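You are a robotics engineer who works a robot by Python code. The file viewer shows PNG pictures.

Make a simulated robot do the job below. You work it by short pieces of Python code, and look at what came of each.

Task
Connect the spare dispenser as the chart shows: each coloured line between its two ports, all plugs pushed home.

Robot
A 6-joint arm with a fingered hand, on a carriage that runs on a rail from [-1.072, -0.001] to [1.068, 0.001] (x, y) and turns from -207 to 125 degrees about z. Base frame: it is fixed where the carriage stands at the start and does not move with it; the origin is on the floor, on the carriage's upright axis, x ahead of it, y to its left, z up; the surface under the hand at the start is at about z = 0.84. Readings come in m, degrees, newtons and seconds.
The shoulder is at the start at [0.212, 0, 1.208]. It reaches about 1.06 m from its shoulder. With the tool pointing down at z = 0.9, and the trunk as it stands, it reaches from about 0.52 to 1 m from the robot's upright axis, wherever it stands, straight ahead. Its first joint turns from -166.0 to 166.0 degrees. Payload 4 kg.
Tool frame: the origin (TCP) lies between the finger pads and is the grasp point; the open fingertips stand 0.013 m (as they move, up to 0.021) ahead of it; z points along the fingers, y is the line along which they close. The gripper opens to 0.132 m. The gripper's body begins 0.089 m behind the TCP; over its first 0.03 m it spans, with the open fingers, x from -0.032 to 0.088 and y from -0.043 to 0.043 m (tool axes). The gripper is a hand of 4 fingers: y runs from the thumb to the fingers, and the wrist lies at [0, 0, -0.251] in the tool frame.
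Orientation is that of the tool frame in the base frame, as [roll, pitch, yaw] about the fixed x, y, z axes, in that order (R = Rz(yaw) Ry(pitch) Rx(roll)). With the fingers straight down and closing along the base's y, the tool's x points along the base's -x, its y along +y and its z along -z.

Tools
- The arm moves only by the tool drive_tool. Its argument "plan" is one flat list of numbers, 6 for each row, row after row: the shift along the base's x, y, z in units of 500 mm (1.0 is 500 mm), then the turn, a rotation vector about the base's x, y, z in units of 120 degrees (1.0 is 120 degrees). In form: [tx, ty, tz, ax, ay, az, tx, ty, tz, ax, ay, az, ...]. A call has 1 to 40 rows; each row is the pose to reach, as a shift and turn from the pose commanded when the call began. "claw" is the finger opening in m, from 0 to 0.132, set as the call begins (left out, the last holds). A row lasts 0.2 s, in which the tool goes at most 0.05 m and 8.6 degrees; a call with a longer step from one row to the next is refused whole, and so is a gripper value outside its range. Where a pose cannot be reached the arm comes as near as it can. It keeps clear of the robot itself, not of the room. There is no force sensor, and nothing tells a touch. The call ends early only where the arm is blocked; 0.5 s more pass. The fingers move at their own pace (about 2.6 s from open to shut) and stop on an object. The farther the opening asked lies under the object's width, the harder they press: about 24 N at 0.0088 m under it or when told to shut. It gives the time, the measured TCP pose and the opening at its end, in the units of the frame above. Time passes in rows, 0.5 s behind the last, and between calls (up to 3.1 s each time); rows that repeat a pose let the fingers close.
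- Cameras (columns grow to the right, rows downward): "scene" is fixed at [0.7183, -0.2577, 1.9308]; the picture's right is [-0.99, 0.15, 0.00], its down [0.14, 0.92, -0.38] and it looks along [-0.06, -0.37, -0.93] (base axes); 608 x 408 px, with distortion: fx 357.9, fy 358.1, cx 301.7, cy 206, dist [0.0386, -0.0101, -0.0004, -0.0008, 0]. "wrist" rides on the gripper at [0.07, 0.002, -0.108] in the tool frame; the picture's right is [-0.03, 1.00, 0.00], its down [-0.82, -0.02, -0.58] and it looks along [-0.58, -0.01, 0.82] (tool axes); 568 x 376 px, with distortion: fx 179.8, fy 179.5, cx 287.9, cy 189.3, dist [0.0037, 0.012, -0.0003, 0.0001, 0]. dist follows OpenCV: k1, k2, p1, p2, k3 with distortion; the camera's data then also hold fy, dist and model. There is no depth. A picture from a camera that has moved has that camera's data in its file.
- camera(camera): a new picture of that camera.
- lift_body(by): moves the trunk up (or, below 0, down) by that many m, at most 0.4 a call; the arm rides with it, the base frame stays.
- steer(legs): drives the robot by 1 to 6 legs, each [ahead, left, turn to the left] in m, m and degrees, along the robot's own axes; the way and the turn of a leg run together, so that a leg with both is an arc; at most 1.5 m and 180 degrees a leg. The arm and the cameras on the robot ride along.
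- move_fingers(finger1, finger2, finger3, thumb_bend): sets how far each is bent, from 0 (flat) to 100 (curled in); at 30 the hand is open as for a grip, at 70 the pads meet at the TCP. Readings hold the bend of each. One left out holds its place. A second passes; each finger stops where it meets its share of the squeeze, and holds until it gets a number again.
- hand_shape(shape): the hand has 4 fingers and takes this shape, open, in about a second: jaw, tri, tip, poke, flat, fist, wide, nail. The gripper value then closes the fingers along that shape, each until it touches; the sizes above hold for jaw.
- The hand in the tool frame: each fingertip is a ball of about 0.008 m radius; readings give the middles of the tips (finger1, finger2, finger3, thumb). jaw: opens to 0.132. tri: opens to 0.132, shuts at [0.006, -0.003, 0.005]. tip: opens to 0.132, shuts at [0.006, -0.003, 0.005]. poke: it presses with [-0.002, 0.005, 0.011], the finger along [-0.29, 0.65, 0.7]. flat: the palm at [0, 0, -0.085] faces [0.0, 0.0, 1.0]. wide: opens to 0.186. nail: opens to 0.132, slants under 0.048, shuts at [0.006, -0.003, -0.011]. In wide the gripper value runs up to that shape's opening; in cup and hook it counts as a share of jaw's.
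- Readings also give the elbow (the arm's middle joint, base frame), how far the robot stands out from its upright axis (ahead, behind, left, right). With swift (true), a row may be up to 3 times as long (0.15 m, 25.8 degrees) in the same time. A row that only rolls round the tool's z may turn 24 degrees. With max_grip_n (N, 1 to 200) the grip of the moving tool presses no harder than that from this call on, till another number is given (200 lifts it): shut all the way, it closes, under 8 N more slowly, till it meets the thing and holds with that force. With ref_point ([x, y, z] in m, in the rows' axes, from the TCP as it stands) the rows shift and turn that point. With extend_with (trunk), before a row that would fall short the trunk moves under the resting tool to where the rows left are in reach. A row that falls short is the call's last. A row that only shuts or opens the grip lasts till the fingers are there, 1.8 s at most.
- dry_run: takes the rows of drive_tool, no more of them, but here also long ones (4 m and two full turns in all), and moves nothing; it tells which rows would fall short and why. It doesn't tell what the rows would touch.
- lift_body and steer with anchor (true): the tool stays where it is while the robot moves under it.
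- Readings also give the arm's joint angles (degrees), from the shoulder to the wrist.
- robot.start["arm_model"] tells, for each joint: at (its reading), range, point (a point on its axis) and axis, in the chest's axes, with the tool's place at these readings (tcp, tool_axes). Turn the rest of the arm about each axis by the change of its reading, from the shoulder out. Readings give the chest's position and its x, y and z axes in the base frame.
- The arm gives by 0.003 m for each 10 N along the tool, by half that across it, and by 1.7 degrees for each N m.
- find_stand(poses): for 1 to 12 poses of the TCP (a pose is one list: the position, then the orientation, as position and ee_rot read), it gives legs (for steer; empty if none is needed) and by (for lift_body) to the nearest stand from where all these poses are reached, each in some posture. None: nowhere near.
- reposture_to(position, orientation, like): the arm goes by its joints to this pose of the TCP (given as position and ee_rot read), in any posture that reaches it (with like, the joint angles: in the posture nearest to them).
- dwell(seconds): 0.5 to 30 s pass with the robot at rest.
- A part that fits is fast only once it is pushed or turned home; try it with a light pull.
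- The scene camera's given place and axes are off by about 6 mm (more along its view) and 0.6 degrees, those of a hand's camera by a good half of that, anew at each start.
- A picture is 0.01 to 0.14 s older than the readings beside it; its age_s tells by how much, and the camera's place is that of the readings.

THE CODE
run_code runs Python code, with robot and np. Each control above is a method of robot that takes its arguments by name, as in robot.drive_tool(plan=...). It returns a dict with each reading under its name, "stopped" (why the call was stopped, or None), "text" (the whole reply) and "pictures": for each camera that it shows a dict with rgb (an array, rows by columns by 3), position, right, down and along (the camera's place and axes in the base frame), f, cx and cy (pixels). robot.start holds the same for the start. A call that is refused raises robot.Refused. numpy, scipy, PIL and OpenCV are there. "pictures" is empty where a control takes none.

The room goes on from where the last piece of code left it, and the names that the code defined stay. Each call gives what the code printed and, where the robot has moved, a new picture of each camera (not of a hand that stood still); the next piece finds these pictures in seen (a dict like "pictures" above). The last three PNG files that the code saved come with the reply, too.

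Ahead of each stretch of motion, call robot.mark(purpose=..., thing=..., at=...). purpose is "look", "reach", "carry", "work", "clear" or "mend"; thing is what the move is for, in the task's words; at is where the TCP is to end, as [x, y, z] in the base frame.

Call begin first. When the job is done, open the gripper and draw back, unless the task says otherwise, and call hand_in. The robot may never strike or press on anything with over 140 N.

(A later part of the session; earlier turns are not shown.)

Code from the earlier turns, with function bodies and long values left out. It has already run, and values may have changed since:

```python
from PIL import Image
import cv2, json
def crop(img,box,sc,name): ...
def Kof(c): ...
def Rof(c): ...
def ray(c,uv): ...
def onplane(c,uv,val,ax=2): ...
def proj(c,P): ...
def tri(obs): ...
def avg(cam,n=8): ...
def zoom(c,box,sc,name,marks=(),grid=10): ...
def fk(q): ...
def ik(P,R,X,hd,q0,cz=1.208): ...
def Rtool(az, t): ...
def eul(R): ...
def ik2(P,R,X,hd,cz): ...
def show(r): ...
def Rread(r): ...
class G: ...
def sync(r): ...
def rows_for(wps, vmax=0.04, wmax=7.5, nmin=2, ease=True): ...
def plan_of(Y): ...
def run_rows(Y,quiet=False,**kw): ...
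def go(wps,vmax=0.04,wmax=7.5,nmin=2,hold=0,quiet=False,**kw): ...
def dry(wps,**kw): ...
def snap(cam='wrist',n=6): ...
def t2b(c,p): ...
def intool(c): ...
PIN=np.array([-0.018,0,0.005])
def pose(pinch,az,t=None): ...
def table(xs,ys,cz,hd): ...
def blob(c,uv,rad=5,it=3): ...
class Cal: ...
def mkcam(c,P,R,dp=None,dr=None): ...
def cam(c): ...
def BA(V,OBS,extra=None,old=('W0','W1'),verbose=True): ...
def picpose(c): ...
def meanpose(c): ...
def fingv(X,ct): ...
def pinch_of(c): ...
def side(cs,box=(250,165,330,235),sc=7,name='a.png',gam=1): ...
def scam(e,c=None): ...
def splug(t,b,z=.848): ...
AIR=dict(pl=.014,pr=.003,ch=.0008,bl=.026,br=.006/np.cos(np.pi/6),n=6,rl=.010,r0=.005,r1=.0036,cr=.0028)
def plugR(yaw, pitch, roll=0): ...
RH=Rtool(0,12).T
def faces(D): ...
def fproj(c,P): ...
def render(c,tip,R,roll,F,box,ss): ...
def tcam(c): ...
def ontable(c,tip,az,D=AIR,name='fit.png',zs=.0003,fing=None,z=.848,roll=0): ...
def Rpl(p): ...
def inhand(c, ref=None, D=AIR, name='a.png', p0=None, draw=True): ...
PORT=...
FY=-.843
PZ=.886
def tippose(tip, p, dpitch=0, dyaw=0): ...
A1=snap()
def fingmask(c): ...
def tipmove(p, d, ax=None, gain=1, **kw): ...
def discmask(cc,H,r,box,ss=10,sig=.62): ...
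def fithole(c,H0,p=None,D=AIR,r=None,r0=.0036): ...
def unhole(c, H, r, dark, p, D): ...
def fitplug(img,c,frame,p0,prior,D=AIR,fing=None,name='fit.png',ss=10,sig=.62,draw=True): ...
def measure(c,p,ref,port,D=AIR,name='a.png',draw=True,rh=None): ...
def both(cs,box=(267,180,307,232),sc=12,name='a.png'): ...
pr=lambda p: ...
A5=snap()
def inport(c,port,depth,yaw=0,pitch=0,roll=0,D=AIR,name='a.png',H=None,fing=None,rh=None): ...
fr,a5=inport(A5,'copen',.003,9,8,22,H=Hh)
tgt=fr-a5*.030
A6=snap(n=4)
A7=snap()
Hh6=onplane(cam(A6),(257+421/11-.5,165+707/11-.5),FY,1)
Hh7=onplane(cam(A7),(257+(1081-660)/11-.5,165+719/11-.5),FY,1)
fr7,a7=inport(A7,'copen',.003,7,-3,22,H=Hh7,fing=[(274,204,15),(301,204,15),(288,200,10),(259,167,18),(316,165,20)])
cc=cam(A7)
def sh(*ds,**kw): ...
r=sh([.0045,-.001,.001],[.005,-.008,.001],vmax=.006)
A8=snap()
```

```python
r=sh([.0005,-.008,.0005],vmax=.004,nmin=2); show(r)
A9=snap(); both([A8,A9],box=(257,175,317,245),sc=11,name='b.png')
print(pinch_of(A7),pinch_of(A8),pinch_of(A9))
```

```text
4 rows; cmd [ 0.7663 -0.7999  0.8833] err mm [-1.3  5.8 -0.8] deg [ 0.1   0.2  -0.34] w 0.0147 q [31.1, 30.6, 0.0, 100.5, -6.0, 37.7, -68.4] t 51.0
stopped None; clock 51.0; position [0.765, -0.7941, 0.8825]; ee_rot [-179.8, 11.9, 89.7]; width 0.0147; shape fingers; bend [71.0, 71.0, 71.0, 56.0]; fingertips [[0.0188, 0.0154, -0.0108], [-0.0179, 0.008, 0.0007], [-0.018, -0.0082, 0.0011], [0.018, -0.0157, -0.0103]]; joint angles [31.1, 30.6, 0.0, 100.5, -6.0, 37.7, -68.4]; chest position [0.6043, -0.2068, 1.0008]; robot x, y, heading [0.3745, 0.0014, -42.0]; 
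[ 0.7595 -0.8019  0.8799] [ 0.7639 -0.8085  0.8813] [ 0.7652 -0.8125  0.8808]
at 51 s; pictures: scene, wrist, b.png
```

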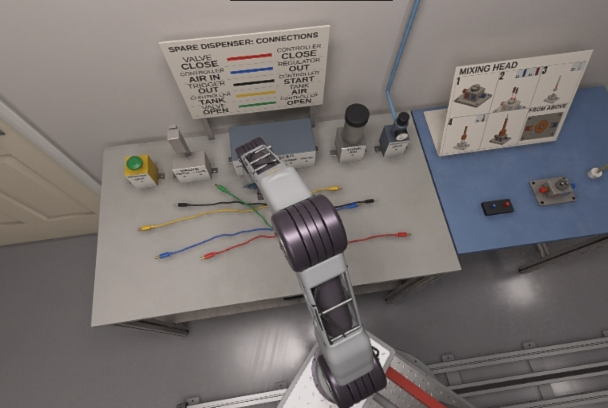

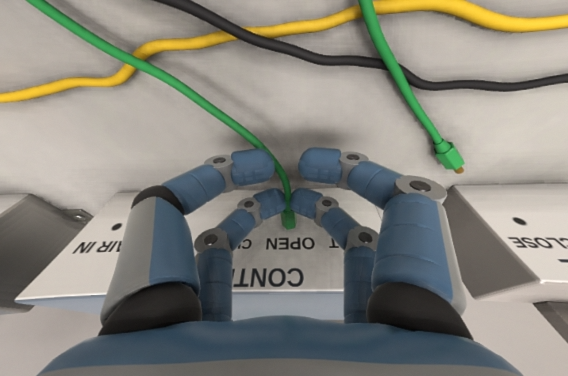

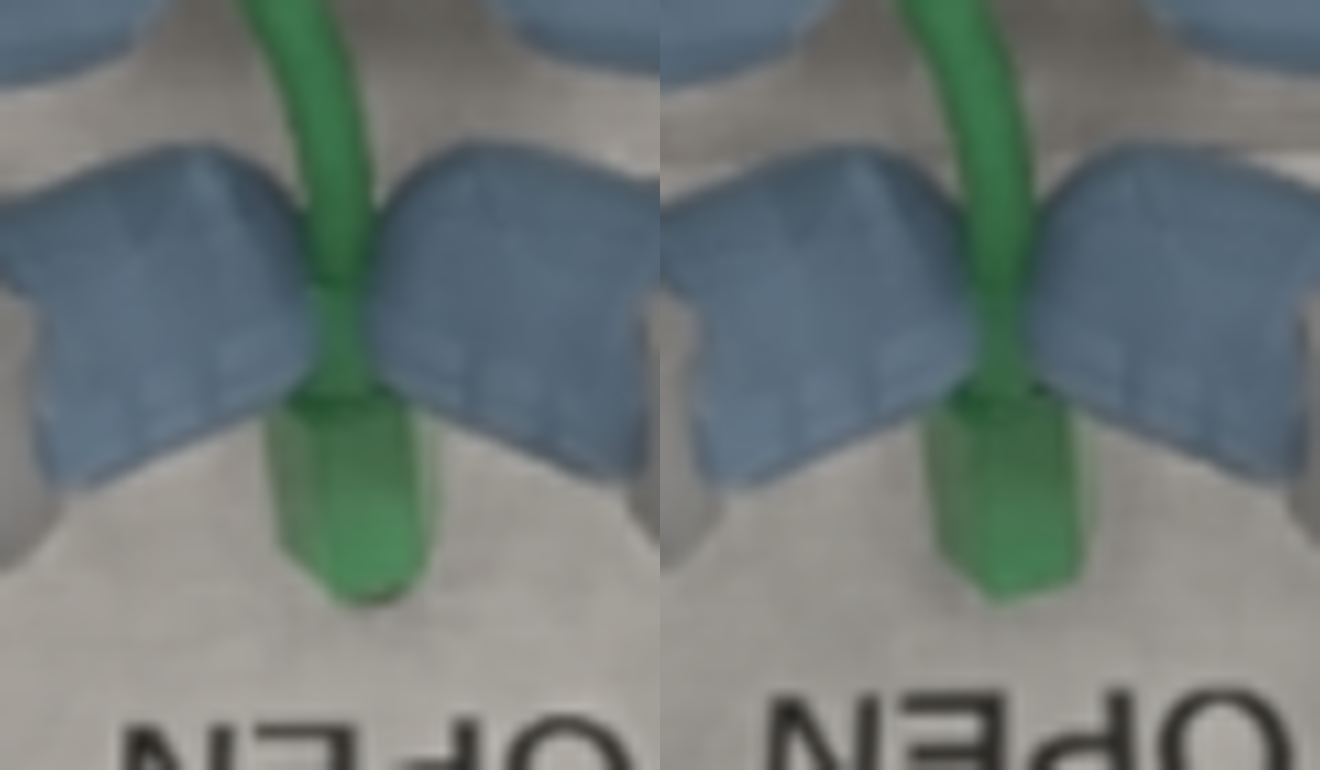

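```python
def rect(c,x0,z0,hw=.022,zl=-.012,zh=.028,res=.0002):
    xs=np.arange(hw,-hw,-res)+x0;zs=np.arange(zh,zl,-res)+z0;XX,ZZ=np.meshgrid(xs,zs)
    cc=cam(c);cc['Rm']=Rof(cc);uv=fproj(cc,np.c_[XX.ravel(),np.full(XX.size,FY),ZZ.ravel()]).reshape(*XX.shape,2).astype(np.float32)
    return cv2.remap(c['f32'],uv[...,0],uv[...,1],cv2.INTER_CUBIC)
def register(cref,Href,c):
    # where the hole is in picture c, by the lettering above it
    T_=rect(cref,Href[0],Href[2],.017,.0105,.026).mean(2);I=rect(c,Href[0],Href[2],.022,.0055,.031).mean(2)
    m=cv2.matchTemplate(I.astype(np.float32),T_.astype(np.float32),cv2.TM_CCOEFF_NORMED);_,mx,_,loc=cv2.minMaxLoc(m)
    return Href+np.array([-(loc[0]-25)*.0002,0,-(loc[1]-25)*.0002]),mx
H1=fithole(A1,[PORT['copen'],FY,PZ])[0]
ims=[]
for c in(A1,A6,A7,A8,A9):
    H,mx=register(A1,H1,c);print(H,round(mx,2));im=np.clip((rect(c,H[0],H[2],.012,-.012,.022,.0001).clip(0,255)/255)**.7*255,0,255).astype(np.uint8)
    cv2.circle(im,(120,220),36,(0,255,255),1);cv2.circle(im,(120,220),68,(255,0,255),1);ims.append(im)
Image.fromarray(np.concatenate(ims,1)).save('a.png')
```

```text
[ 0.7665 -0.843   0.8864] 1.0
[ 0.7655 -0.843   0.885 ] 0.96
[ 0.7651 -0.843   0.8852] 0.97
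[ 0.7653 -0.843   0.8864] 0.97
[ 0.7661 -0.843   0.8856] 0.97
at 51 s; pictures: a.png
```

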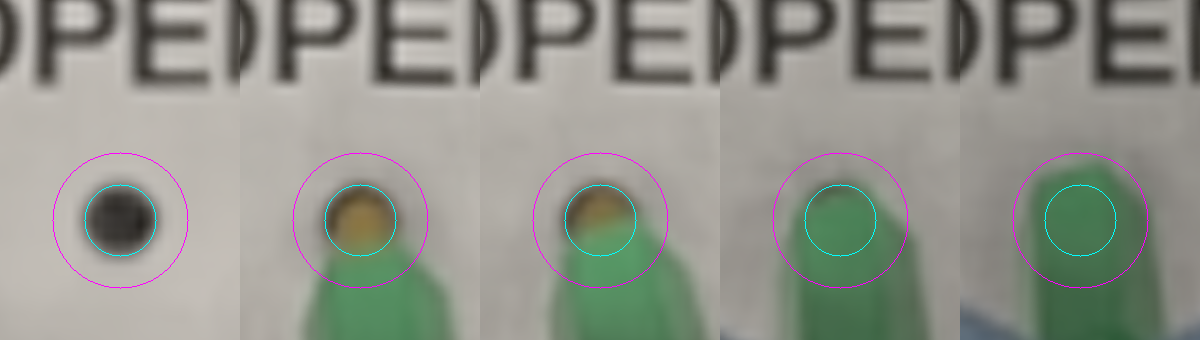

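```python
r=sh([0,-.003,0],nmin=1); 
A10=snap()
def seat(cref,Href,cs,name='a.png',rr=(36,68)):
    ims=[]
    for c in cs:
        H,mx=register(cref,Href,c);print(H,round(mx,2),'pinch',pinch_of(c));im=np.clip((rect(c,H[0],H[2],.011,-.011,.013,.00006).clip(0,255)/255)**.7*255,0,255).astype(np.uint8)
        for q in rr: cv2.circle(im,(183,217),int(q/.6),(255,0,255),1)
        ims.append(im)
    Image.fromarray(np.concatenate(ims,1)).save(name)
seat(A1,H1,[A8,A9,A10])
```

```text
1 rows; cmd [ 0.7663 -0.8029  0.8833] err mm [-0.9  8.3 -1. ] deg [ 0.3   0.29 -0.36] w 0.0147 q [31.1, 30.8, 0.0, 100.2, -6.0, 38.1, -68.4] t 51.4
[ 0.7653 -0.843   0.8864] 0.97 pinch [ 0.7639 -0.8085  0.8813]
[ 0.7661 -0.843   0.8856] 0.97 pinch [ 0.7652 -0.8125  0.8808]
[ 0.7671 -0.843   0.885 ] 0.97 pinch [ 0.7664 -0.8133  0.8801]
at 51 s; pictures: scene, wrist, a.png
```

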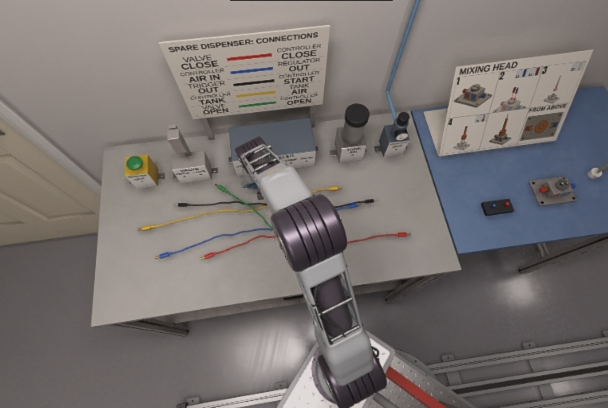

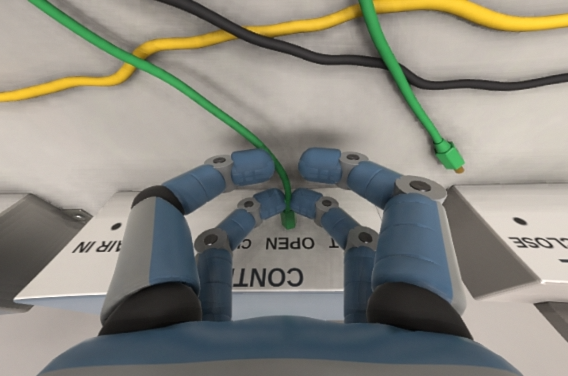

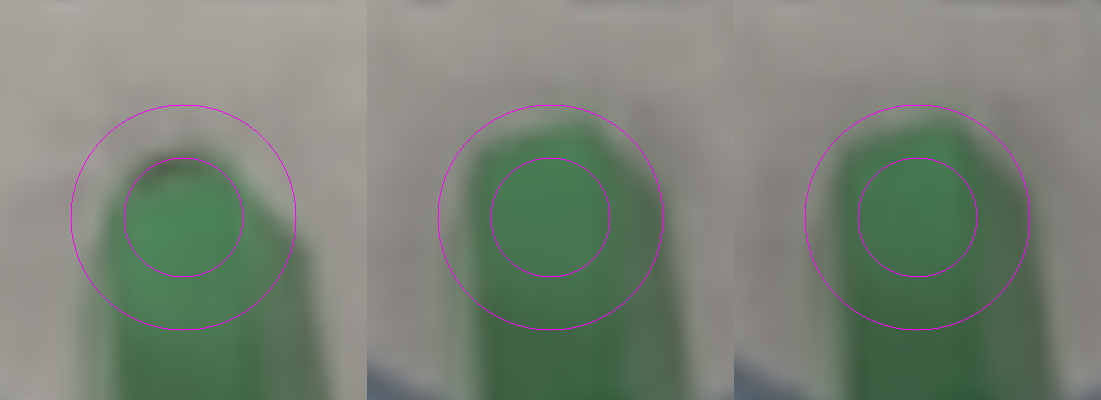

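```python
r=sh([0,.0098,0],vmax=.006,nmin=2); 
A11=snap(); seat(A1,H1,[A10,A11])
```

```text
4 rows; cmd [ 0.7663 -0.7931  0.8833] err mm [-2.1 -1.6 -1. ] deg [-0.3   0.2  -0.34] w 0.0147 q [31.0, 30.3, 0.0, 101.0, -6.2, 37.2, -68.2] t 52.4
[ 0.7671 -0.843   0.885 ] 0.97 pinch [ 0.7664 -0.8133  0.8801]
[ 0.7655 -0.843   0.8854] 0.97 pinch [ 0.7651 -0.812   0.8811]
at 53 s; pictures: scene, wrist, a.png
```

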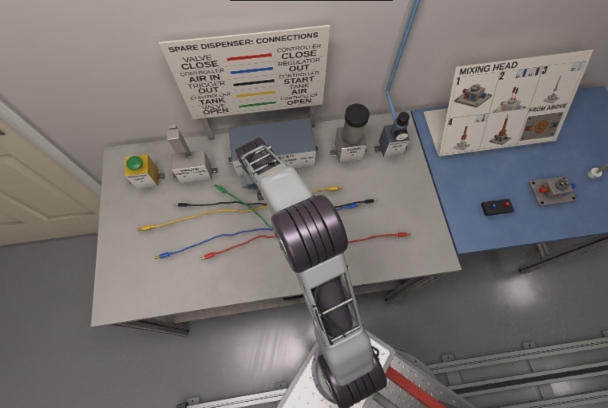

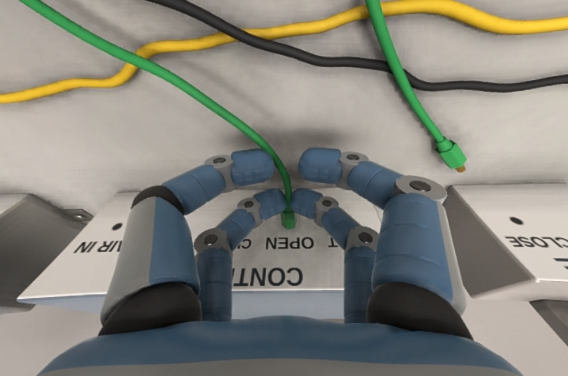

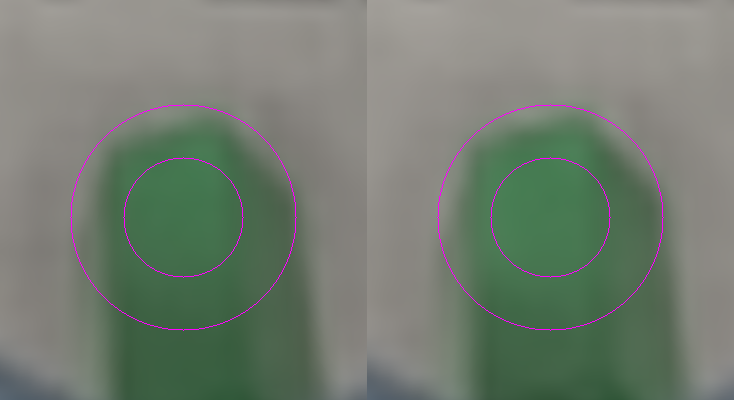

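```python
def findplug(c,tipuv,reluv,D=AIR,name='a.png',z=.848,roll=0,fing=None,zs=.0003):
    cc=cam(c);a=onplane(cc,tipuv,z);b=onplane(cc,reluv,z);d=a-b;az=np.degrees(np.arctan2(d[1],d[0]))
    best=None
    for rl in([roll] if np.isscalar(roll) else roll):
        p,e,sd=ontable(c,a,az,D,name=name,z=z,roll=rl,fing=fing,zs=zs)
        if best is None or e<best[1]: best=(p,e,rl)
    p,e,rl=best
    if not np.isscalar(roll) and rl!=roll[-1]: ontable(c,a,az,D,name=name,z=z,roll=rl,fing=fing,zs=zs)
    print('by hand: len',np.linalg.norm(d).round(4),'az',az.round(1),'| fit tip',p[:3],'az,pitch,roll',p[3:].round(1),'rms',round(e,1)); return p
zoom(A11,(420,115,490,190),10,'b.png')
pg=findplug(A11,(463,170),(442,141),roll=[0,30])
```

```text
by hand: len 0.0485 az -40.5 | fit tip [ 0.9214 -0.8174  0.8479] az,pitch,roll [-40.5   1.   -6.8] rms 6.9
at 53 s; pictures: b.png, a.png
```

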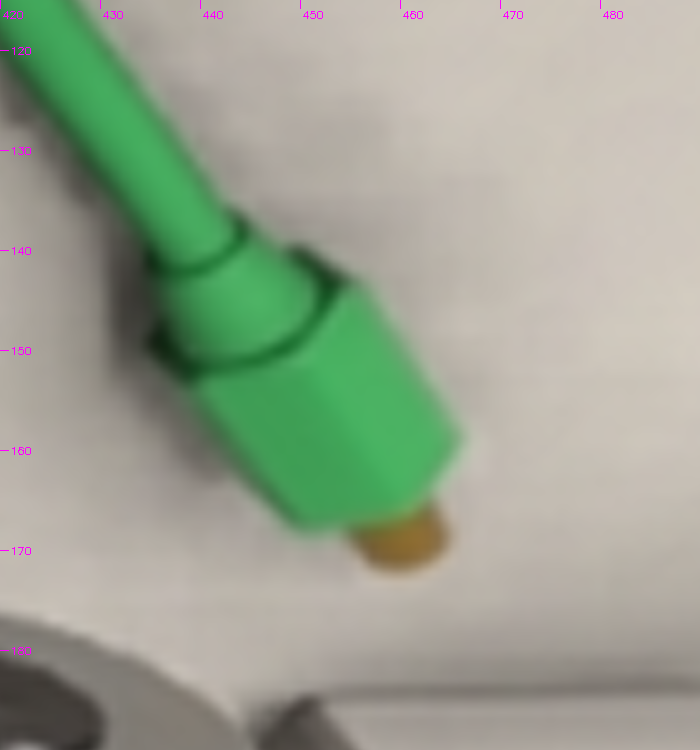

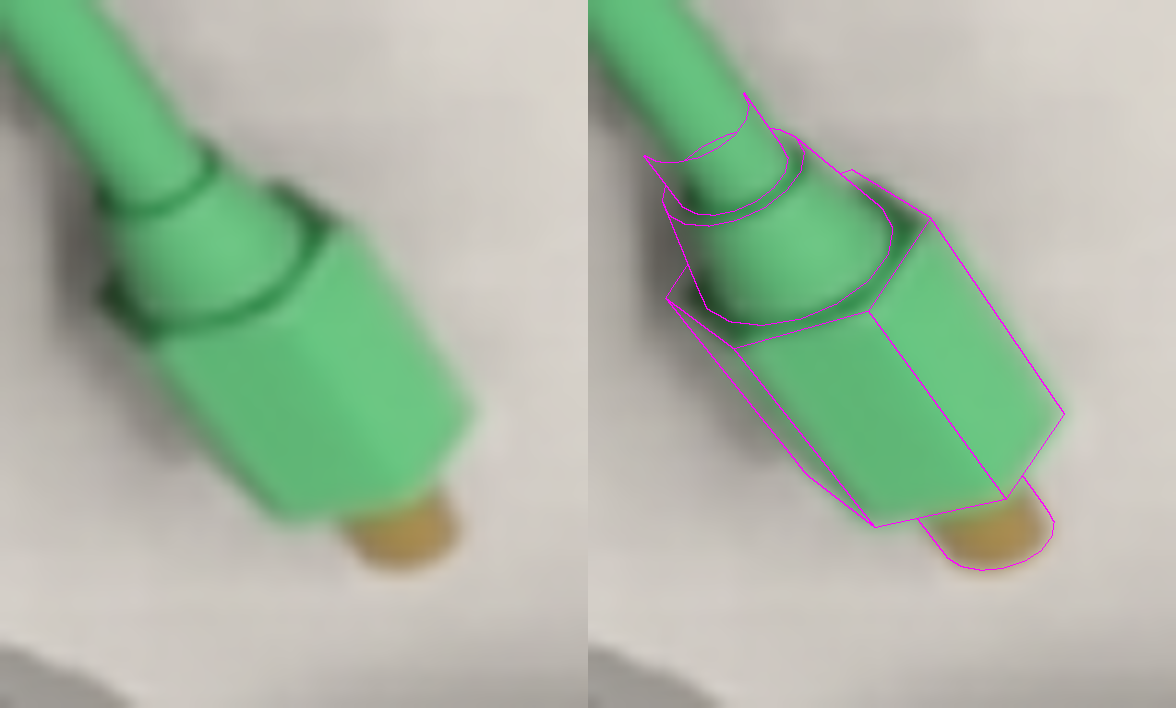

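```python
def shoulder(p,D=AIR,back=.0055):
    a=np.array([np.cos(np.radians(p[3])),np.sin(np.radians(p[3])),0]); q=p[:3]-a*(D['pl']+D['bl']+back); q[2]=.8495; return q
def release(thing,n=63):
    robot.mark(purpose='clear',thing=thing,at=[float(v) for v in G.P+[0,.008,.03]])
    r=robot.move_fingers(finger2=n,finger3=n); G.r=r; return r
def up(dz=.028,dy=.006): return (G.P+[0,dy,dz],G.R)
def mk(purpose,thing,P): robot.mark(purpose=purpose,thing=thing,at=[round(float(v),4) for v in P])
release('green plug in CONTROLLER OPEN')
q=shoulder(pg); mk('reach','green line, other plug',pose(q,pg[3])[0])
r=go([up(),pose([.83,-.785,.915],-65),pose(q+[0,0,.025],pg[3])],vmax=.03); show(r)
B1=snap(); u=proj(cam(B1),[pg[:3],shoulder(pg,back=.01)-[0,0,.0015]]); pg1=findplug(B1,u[0],u[1],fing=[(259,167,18),(316,165,20)])
print(shoulder(pg1)-pinch_of(B1), G.P+G.R@PIN-pinch_of(B1))
```

```text
10 rows; cmd [ 0.8732 -0.7763  0.8756] err mm [0.2 0.3 0.7] deg [-0.22  0.19  0.11] w 0.0142 q [24.6, 33.6, 0.0, 96.2, 7.8, 39.7, -122.0] t 57.0
stopped None; clock 57.0; position [0.8734, -0.776, 0.8763]; ee_rot [-179.7, 12.0, 139.7]; width 0.0142; shape fingers; bend [71.0, 63.0, 63.0, 93.0]; fingertips [[0.0188, 0.0154, -0.0108], [-0.0181, 0.0191, 0.0047], [-0.0178, -0.0198, 0.0045], [0.018, -0.0157, -0.0103]]; joint angles [24.6, 33.6, 0.0, 96.2, 7.8, 39.7, -122.0]; chest position [0.6052, -0.2066, 0.9999]; robot x, y, heading [0.3745, 0.0013, -42.0]; 
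by hand: len 0.0491 az -40.5 | fit tip [ 0.9234 -0.8168  0.8479] az,pitch,roll [-40.4   0.2   3.2] rms 9.3
[ 0.0015  0.0012 -0.025 ] [-0.0004  0.0007  0.    ]
at 57 s; pictures: scene, wrist, a.png
```

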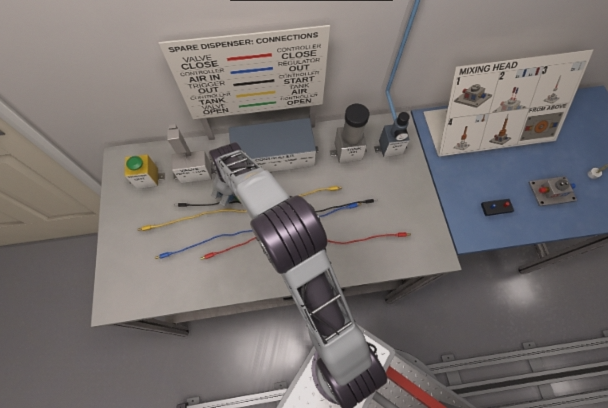

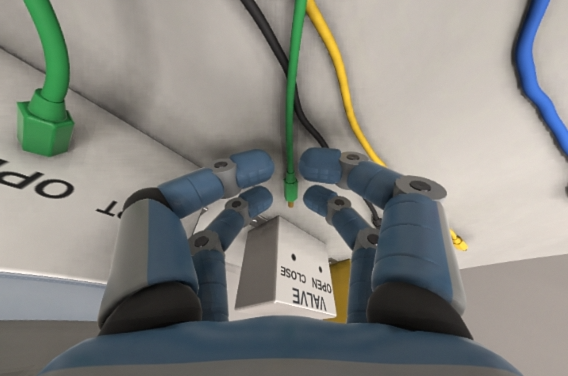

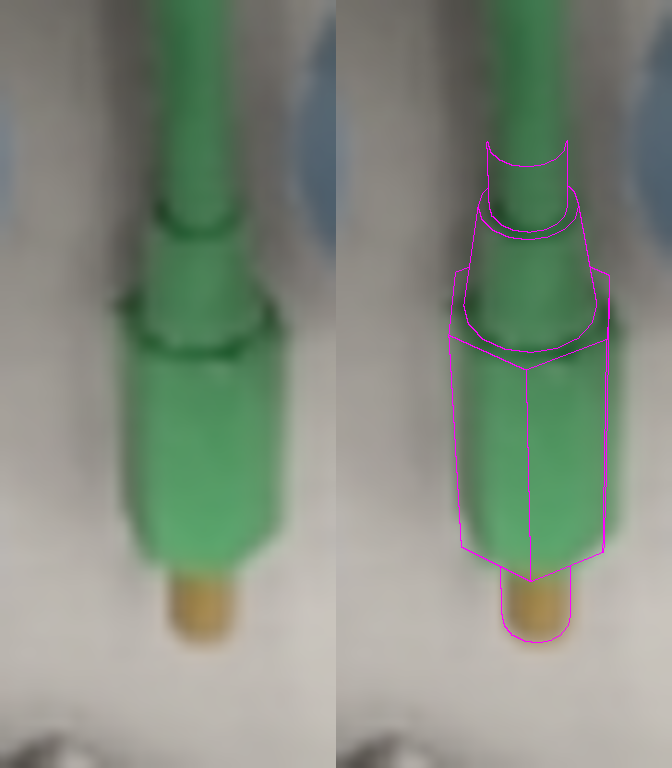

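```python
pg1=findplug(B1,u[0],u[1],fing=[(259,167,18),(316,165,20)],roll=[20,-20],name='c.png')
def descend(c,p,D=AIR,back=.0055,z=.8492):
    d=shoulder(p,D,back)-pinch_of(c); q=G.P+G.R@PIN+d; q[2]=z
    dz=p[3]-np.degrees(np.arctan2(-cam(c)['tR'][1,0],-cam(c)['tR'][0,0])); az=np.degrees(np.arctan2(-G.R[1,0],-G.R[0,0]))+(dz+180)%360-180
    return go([pose(q,az)],vmax=.014)
r=descend(B1,pg1)
B2=snap(n=4)
r=robot.move_fingers(finger2=73,finger3=73); G.r=r; show(r)
B3=snap(); both([B2,B3],box=(257,175,317,245),sc=11,name='b.png')
```

```text
by hand: len 0.0491 az -40.5 | fit tip [ 0.9233 -0.8167  0.8479] az,pitch,roll [-41.1  -0.   42.5] rms 6.1
4 rows; cmd [ 0.8751 -0.7744  0.8503] err mm [ 0.1 -1.2  0.5] deg [-0.22  0.19 -0.36] w 0.0142 q [24.4, 35.3, 0.0, 97.5, 8.1, 36.4, -121.1] t 58.3
stopped None; clock 59.4; position [0.8736, -0.7756, 0.8508]; ee_rot [-179.7, 11.9, 138.5]; width 0.0147; shape fingers; bend [71.0, 69.0, 71.0, 55.0]; fingertips [[0.0188, 0.0154, -0.0108], [-0.0177, 0.0094, 0.0034], [-0.0173, -0.0082, 0.0034], [0.018, -0.0157, -0.0103]]; joint angles [24.4, 35.4, 0.0, 97.5, 8.1, 36.4, -121.1]; chest position [0.6052, -0.2066, 0.9998]; robot x, y, heading [0.3745, 0.0013, -42.0];
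at 59 s; pictures: scene, wrist, c.png, b.png
```

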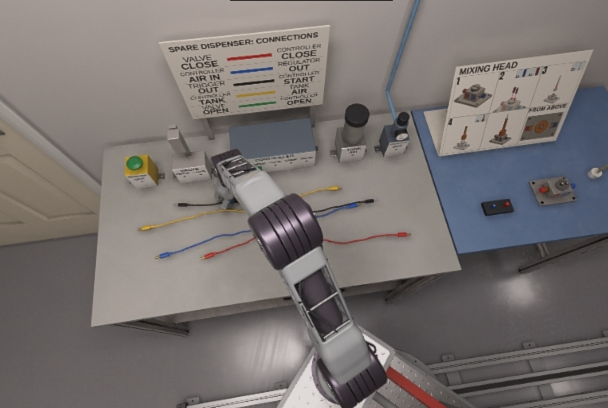

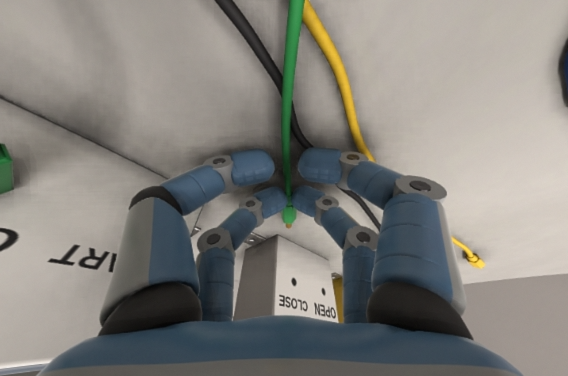

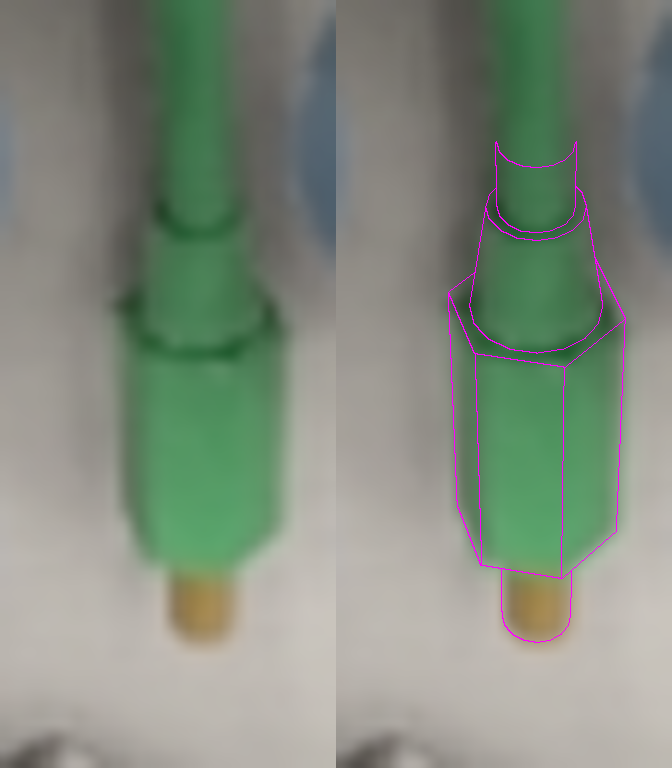

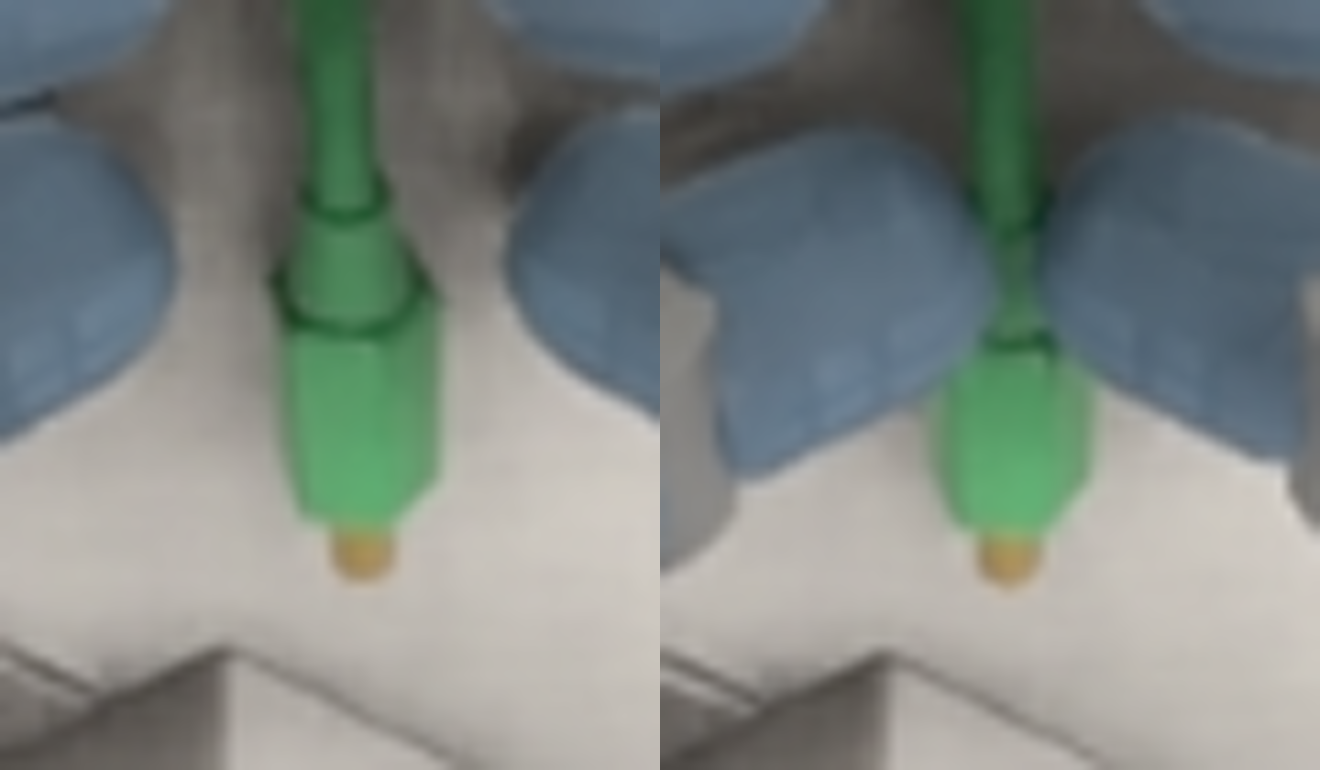

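```python
def fingmask(c):
    ct=tcam(c);t=c['tips'];out=[]
    for i in(1,2):
        u=proj(ct,[-.018,t[i][1],t[i][2]]);sg=np.sign(t[i][1])
        out+=[(u[0]+sg*4.5,u[1]+1,13.3),(u[0]+sg*12,u[1]+4,15),(u[0]+sg*20,u[1]+7,16)]
    return out+[(259,167,18),(316,165,20)]
def inhand(c,ref=None,D=AIR,name='a.png',p0=None,draw=True,zax=.0015,rolls=(0,)):
    pin=c['tips'][1:3].mean(0)*[0,1,0]+PIN;best=None
    for dr in rolls:
        q0=np.array(p0,float)+[0,0,0,0,0,dr]
        if ref is None:
            P,R=meanpose(c); zc=(R.T@[0,0,1])
            pr=lambda p:np.array([((p[:3]-Rpl(p)[:,0]*D['pl']-pin)@zc+zax)/.0004,p[4]/4,(p[5]-q0[5])/30])
        else:
            pr=lambda p:np.r_[((pin-p[:3])@Rpl(p)-ref)/np.array([.0006,.002,.0007]),(p[5]-q0[5])/40]
        p,e,sd=fitplug(c['f32'],tcam(c),RH,q0,pr,D,fingmask(c),name,draw=False)
        if best is None or e<best[1]: best=(p,e,pr)
    p,e,pr=best
    if draw: p,e,sd=fitplug(c['f32'],tcam(c),RH,p,pr,D,fingmask(c),name)
    rf=(pin-p[:3])@Rpl(p); print('tip mm (level, from PIN)',((p[:3]-PIN)@RH*1e3).round(1),'yaw/pitch/roll',p[3:].round(1),'pinch in plug',(rf*1e3).round(1),'rms',round(e,1),'px',proj(tcam(c),p[:3]).round(2))
    return p,rf
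p2,_=inhand(B2,None,p0=[*(PIN+RH@[.045,0,-.0015]),0,0,42],draw=False)
p3,ref=inhand(B3,None,p0=p2,name='b.png')
mk('carry','green line, other plug, to VALVE OPEN',tippose([PORT['vopen'],FY+.02,PZ],p3)[0])
pl=p3.copy();pl[4]=0;pl[:3]=PIN+RH@[.045,0,0]
r=go([up(.025,.004),pose([.955,-.772,.892],-68),tippose([PORT['vopen'],FY+.02,PZ],pl)],vmax=.03); show(r)
B4=snap(); p4,e,ax=measure(B4,pl,ref,'vopen')
```

```text
tip mm (level, from PIN) [43.9  0.9 -1.7] yaw/pitch/roll [ 0.6 -0.3 39.2] pinch in plug [-43.9  -0.7   1.5] rms 6.6 px [289.46 224.92]
tip mm (level, from PIN) [44.8 -0.6 -1.9] yaw/pitch/roll [-2.  -1.6 35.1] pinch in plug [-44.8  -0.4   0.6] rms 8.1 px [287.93 225.22]
9 rows; cmd [ 1.0101 -0.7594  0.8871] err mm [-0.6 -0.2 -1. ] deg [-0.01  0.29  0.05] w 0.0147 q [9.0, 40.1, 0.0, 82.1, -9.8, 48.8, -47.2] t 61.6
stopped None; clock 61.6; position [1.0095, -0.7596, 0.8861]; ee_rot [-179.7, 12.0, 92.1]; width 0.0147; shape fingers; bend [71.0, 72.0, 70.0, 55.0]; fingertips [[0.0188, 0.0154, -0.0108], [-0.0175, 0.0051, 0.0035], [-0.0177, -0.0101, 0.0037], [0.018, -0.0157, -0.0103]]; joint angles [9.0, 40.1, 0.0, 82.1, -9.8, 48.8, -47.2]; chest position [0.6052, -0.2066, 0.9998]; robot x, y, heading [0.3745, 0.0013, -42.0]; 
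tip mm (level, from PIN) [44.9 -0.3 -0.3] yaw/pitch/roll [ 5.2  0.4 28. ] pinch in plug [-44.9   1.9   0.6] rms 10.1 px [288.16 226.73]
hole px [287.32 236.94] [ 1.0098 -0.843   0.8854] rms 3.7 | tip-hole mm [ 0.6 19.8 -0.5] | world yaw,pitch 7.2 0.4 | tip(cmd)-tip [1.6 0.3 0.9]
at 63 s; pictures: scene, wrist, b.png, a.png
```

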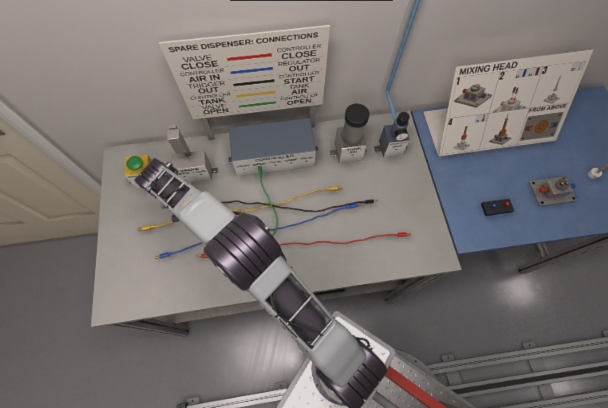

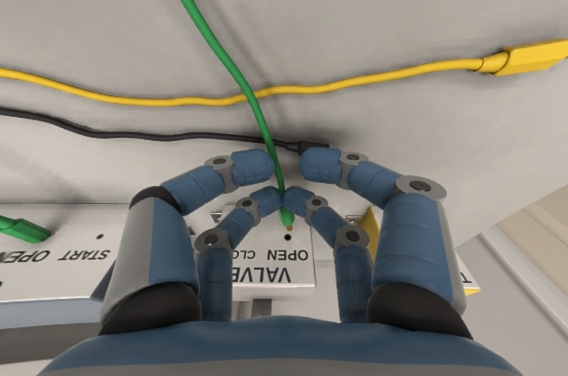

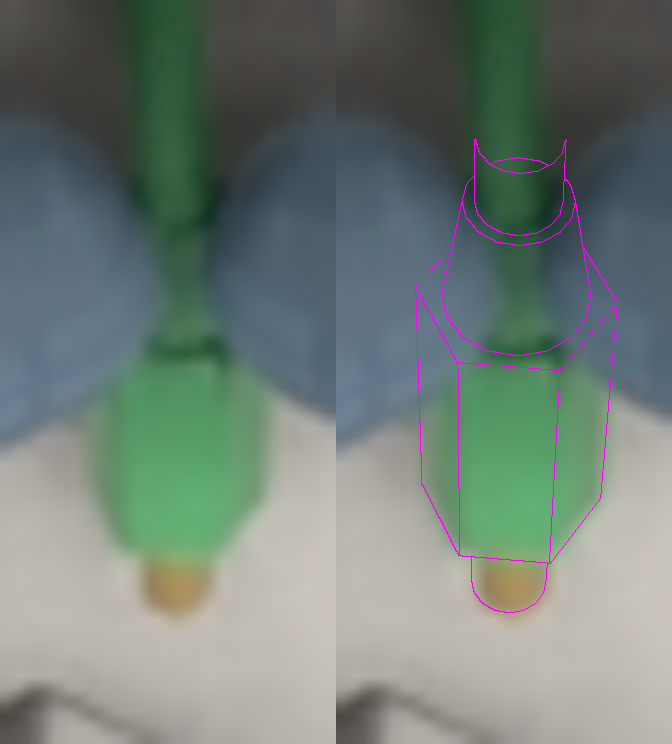

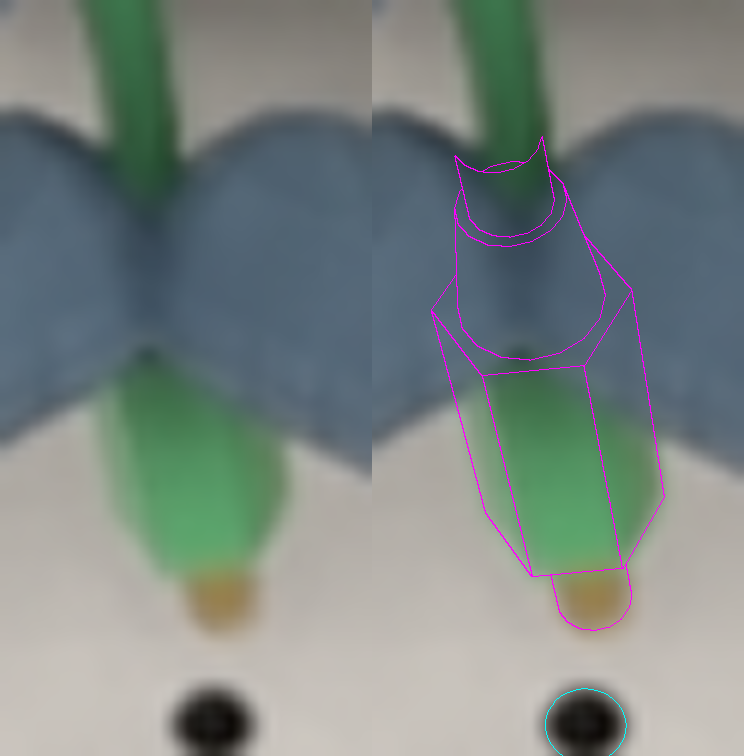

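```python
def inhand(c,ref=None,D=AIR,name='a.png',p0=None,draw=True,zax=.0015,rolls=(0,),sz=.003):
    pin=c['tips'][1:3].mean(0)*[0,1,0]+PIN;best=None
    for dr in rolls:
        q0=np.array(p0,float)+[0,0,0,0,0,dr]
        if ref is None:
            P,R=meanpose(c); zc=(R.T@[0,0,1])
            pr=lambda p:np.array([((p[:3]-Rpl(p)[:,0]*D['pl']-pin)@zc+zax)/.0004,p[4]/4,(p[5]-q0[5])/30])
        else:
            pr=lambda p:np.r_[((pin-p[:3])@Rpl(p)-ref)/np.array([.0006,.002,sz]),(p[5]-q0[5])/40]
        p,e,sd=fitplug(c['f32'],tcam(c),RH,q0,pr,D,fingmask(c),name,draw=False)
        if best is None or e<best[1]: best=(p,e,pr)
    p,e,pr=best
    if draw: p,e,sd=fitplug(c['f32'],tcam(c),RH,p,pr,D,fingmask(c),name)
    rf=(pin-p[:3])@Rpl(p); print('tip mm (level, from PIN)',((p[:3]-PIN)@RH*1e3).round(1),'yaw/pitch/roll',p[3:].round(1),'pinch in plug',(rf*1e3).round(1),'rms',round(e,1),'px',proj(tcam(c),p[:3]).round(2))
    return p,rf
B5=snap(n=8)
_=inhand(B3,ref,p0=p3,draw=False)
p5,e,ax=measure(B5,p4+[0,0,0,0,3,0],ref,'vopen')
both([B3,B4,B5],box=(268,180,308,245),sc=12,name='b.png')
```

```text
tip mm (level, from PIN) [44.8 -0.6 -2. ] yaw/pitch/roll [-2.  -1.8 35.2] pinch in plug [-44.9  -0.4   0.5] rms 8.1 px [287.92 225.18]
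tip mm (level, from PIN) [44.8  1.   1.9] yaw/pitch/roll [ 7.   2.6 30.5] pinch in plug [-44.9   2.    0.1] rms 10.8 px [289.58 228.66]
hole px [287.3  236.91] [ 1.0098 -0.843   0.8854] rms 9.1 | tip-hole mm [ 2.  19.9  1.7] | world yaw,pitch 9.0 2.5 | tip(cmd)-tip [1.5 0.3 0.9]
at 64 s; pictures: a.png, b.png
```

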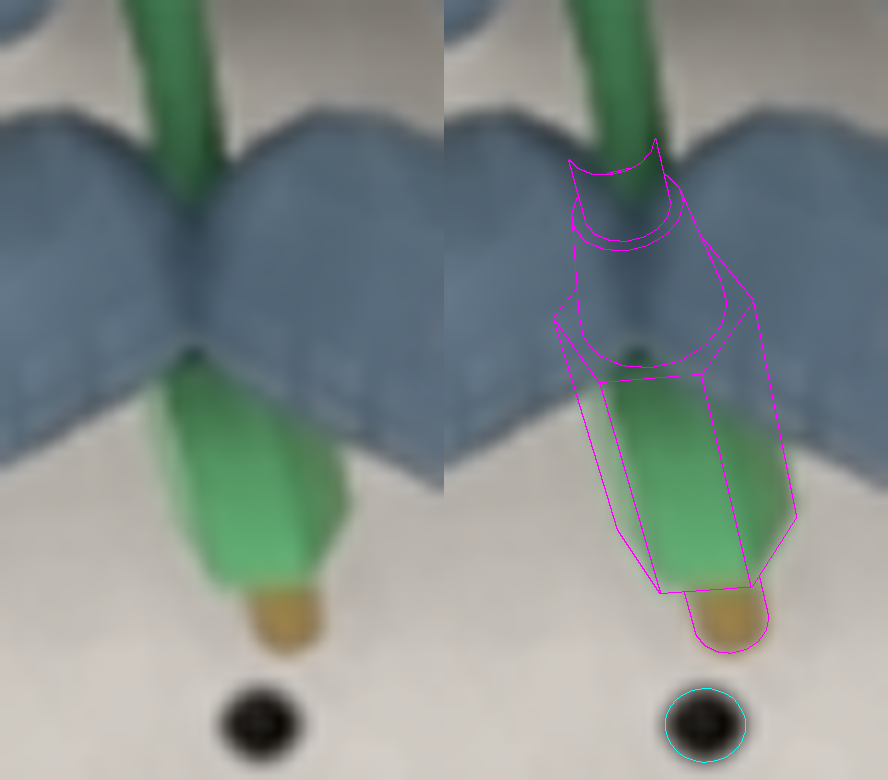

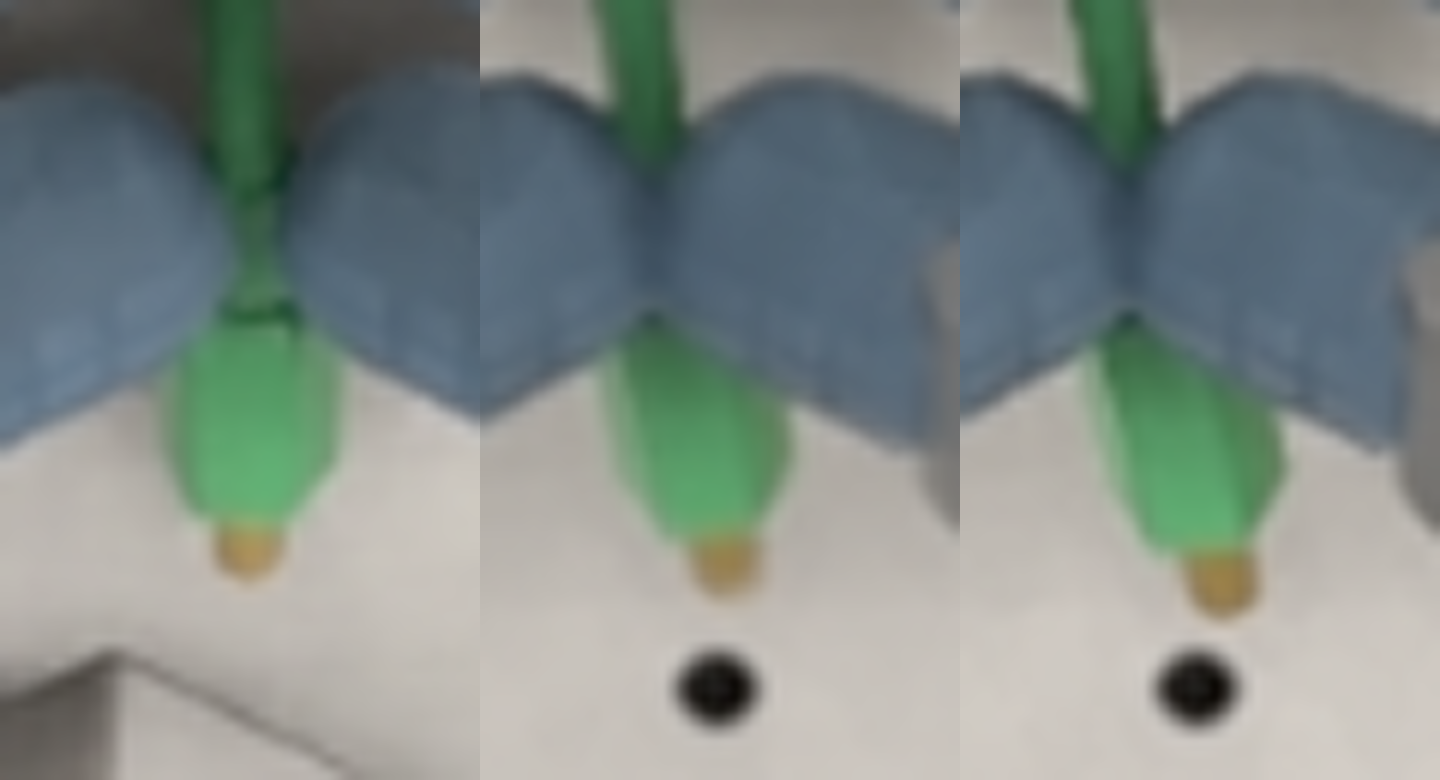

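```python
B6=snap(n=3);p6,e,ax=measure(B6,p5,ref,'vopen',draw=False)
r=go([tipmove(p6,np.array([0,.0055,0])-e,ax)],vmax=.012,wmax=4)
B7=snap(n=3);p7_,e,ax=measure(B7,p6,ref,'vopen',draw=False)
B8=snap(n=3);p8_,e,ax=measure(B8,p7_,ref,'vopen')
```

```text
tip mm (level, from PIN) [44.7  1.   2. ] yaw/pitch/roll [ 7.   2.4 30.4] pinch in plug [-44.8   2.   -0.1] rms 10.5 px [289.56 228.65]
hole px [287.3 236.9] [ 1.0098 -0.843   0.8854] rms 4.2 | tip-hole mm [ 2.  20.   1.7] | world yaw,pitch 9.0 2.4 | tip(cmd)-tip [1.5 0.3 0.9]
4 rows; cmd [ 1.0181 -0.7742  0.8881] err mm [-0.2 -1.4 -0.1] deg [ 0.31 -0.14 -0.09] w 0.0146 q [9.4, 43.8, 0.0, 74.5, -8.1, 55.4, -40.2] t 64.6
tip mm (level, from PIN) [43.5  4.9  4.2] yaw/pitch/roll [12.4  6.3 31.9] pinch in plug [-44.8  -0.    0.7] rms 7.8 px [293.71 230.06]
hole px [289.41 231.34] [ 1.0106 -0.843   0.885 ] rms 14.9 | tip-hole mm [4.9 5.9 2.7] | world yaw,pitch 5.3 3.7 | tip(cmd)-tip [-0.2  0.5  0.8]
tip mm (level, from PIN) [43.6  4.8  4.2] yaw/pitch/roll [12.4  6.6 32.2] pinch in plug [-44.8   0.1   1. ] rms 7.5 px [293.62 230.07]
hole px [289.34 231.56] [ 1.0105 -0.843   0.8853] rms 3.5 | tip-hole mm [4.9 5.8 2.4] | world yaw,pitch 5.3 4.0 | tip(cmd)-tip [-0.2  0.5  0.8]
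at 66 s; pictures: scene, wrist, a.png
```

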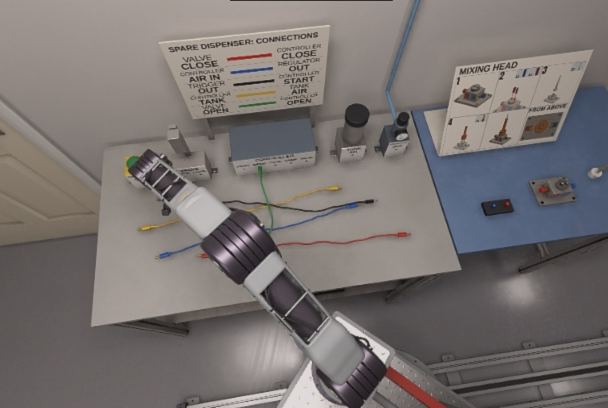

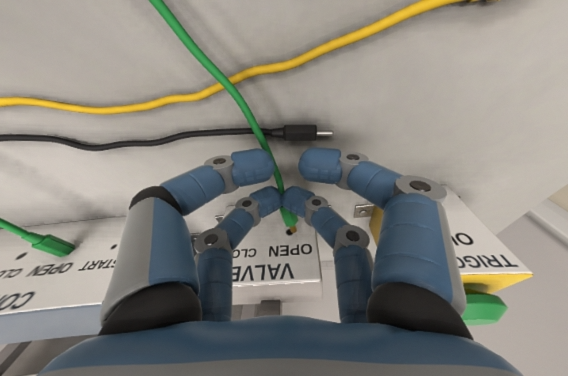

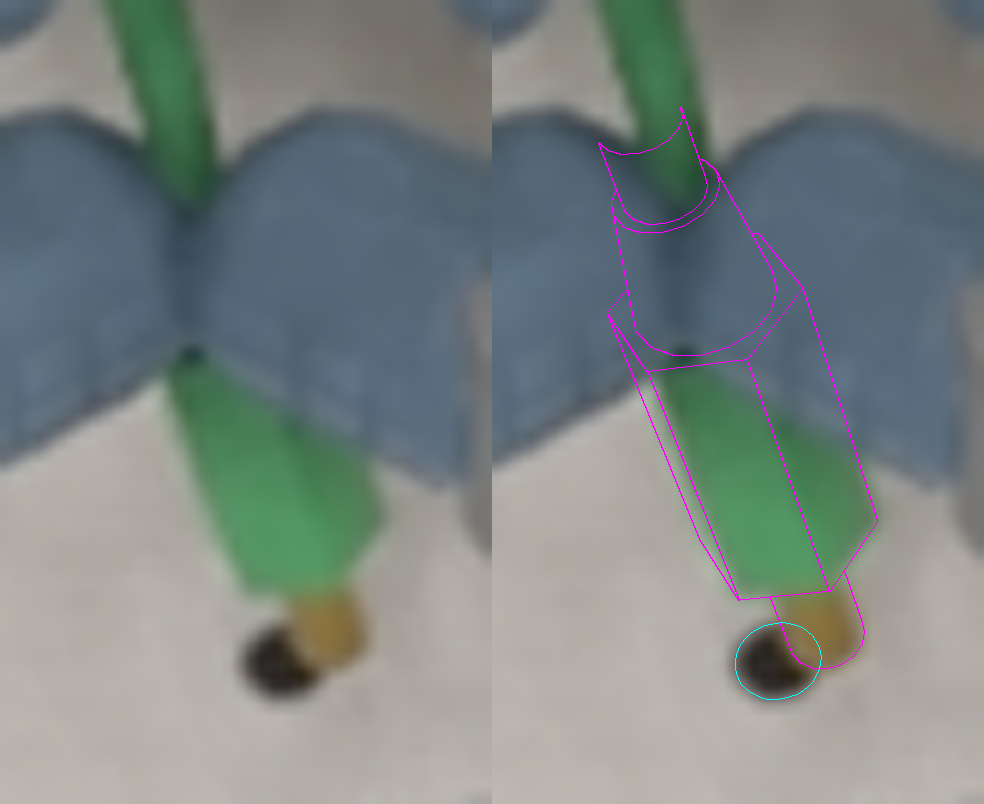

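```python
r=go([tipmove(p8_,np.array([0,.003,0])-e)],vmax=.006)
B9=snap(n=3);p9_,e,ax=measure(B9,p8_,ref,'vopen')
```

```text
3 rows; cmd [ 1.0132 -0.777   0.8857] err mm [-0.8 -1.4 -0.3] deg [ 0.31 -0.14 -0.09] w 0.0146 q [9.9, 43.8, 0.0, 74.9, -8.1, 54.9, -40.7] t 66.6
tip mm (level, from PIN) [43.7  4.1  4.2] yaw/pitch/roll [11.3  6.9 32.4] pinch in plug [-44.8  -0.    1.1] rms 7.0 px [292.85 230.19]
hole px [294.07 231.63] [ 1.0099 -0.843   0.8859] rms 4.7 | tip-hole mm [-0.9  1.7 -0.6] | world yaw,pitch 4.3 4.3 | tip(cmd)-tip [0.7 1.8 0.9]
at 68 s; pictures: scene, wrist, a.png
```

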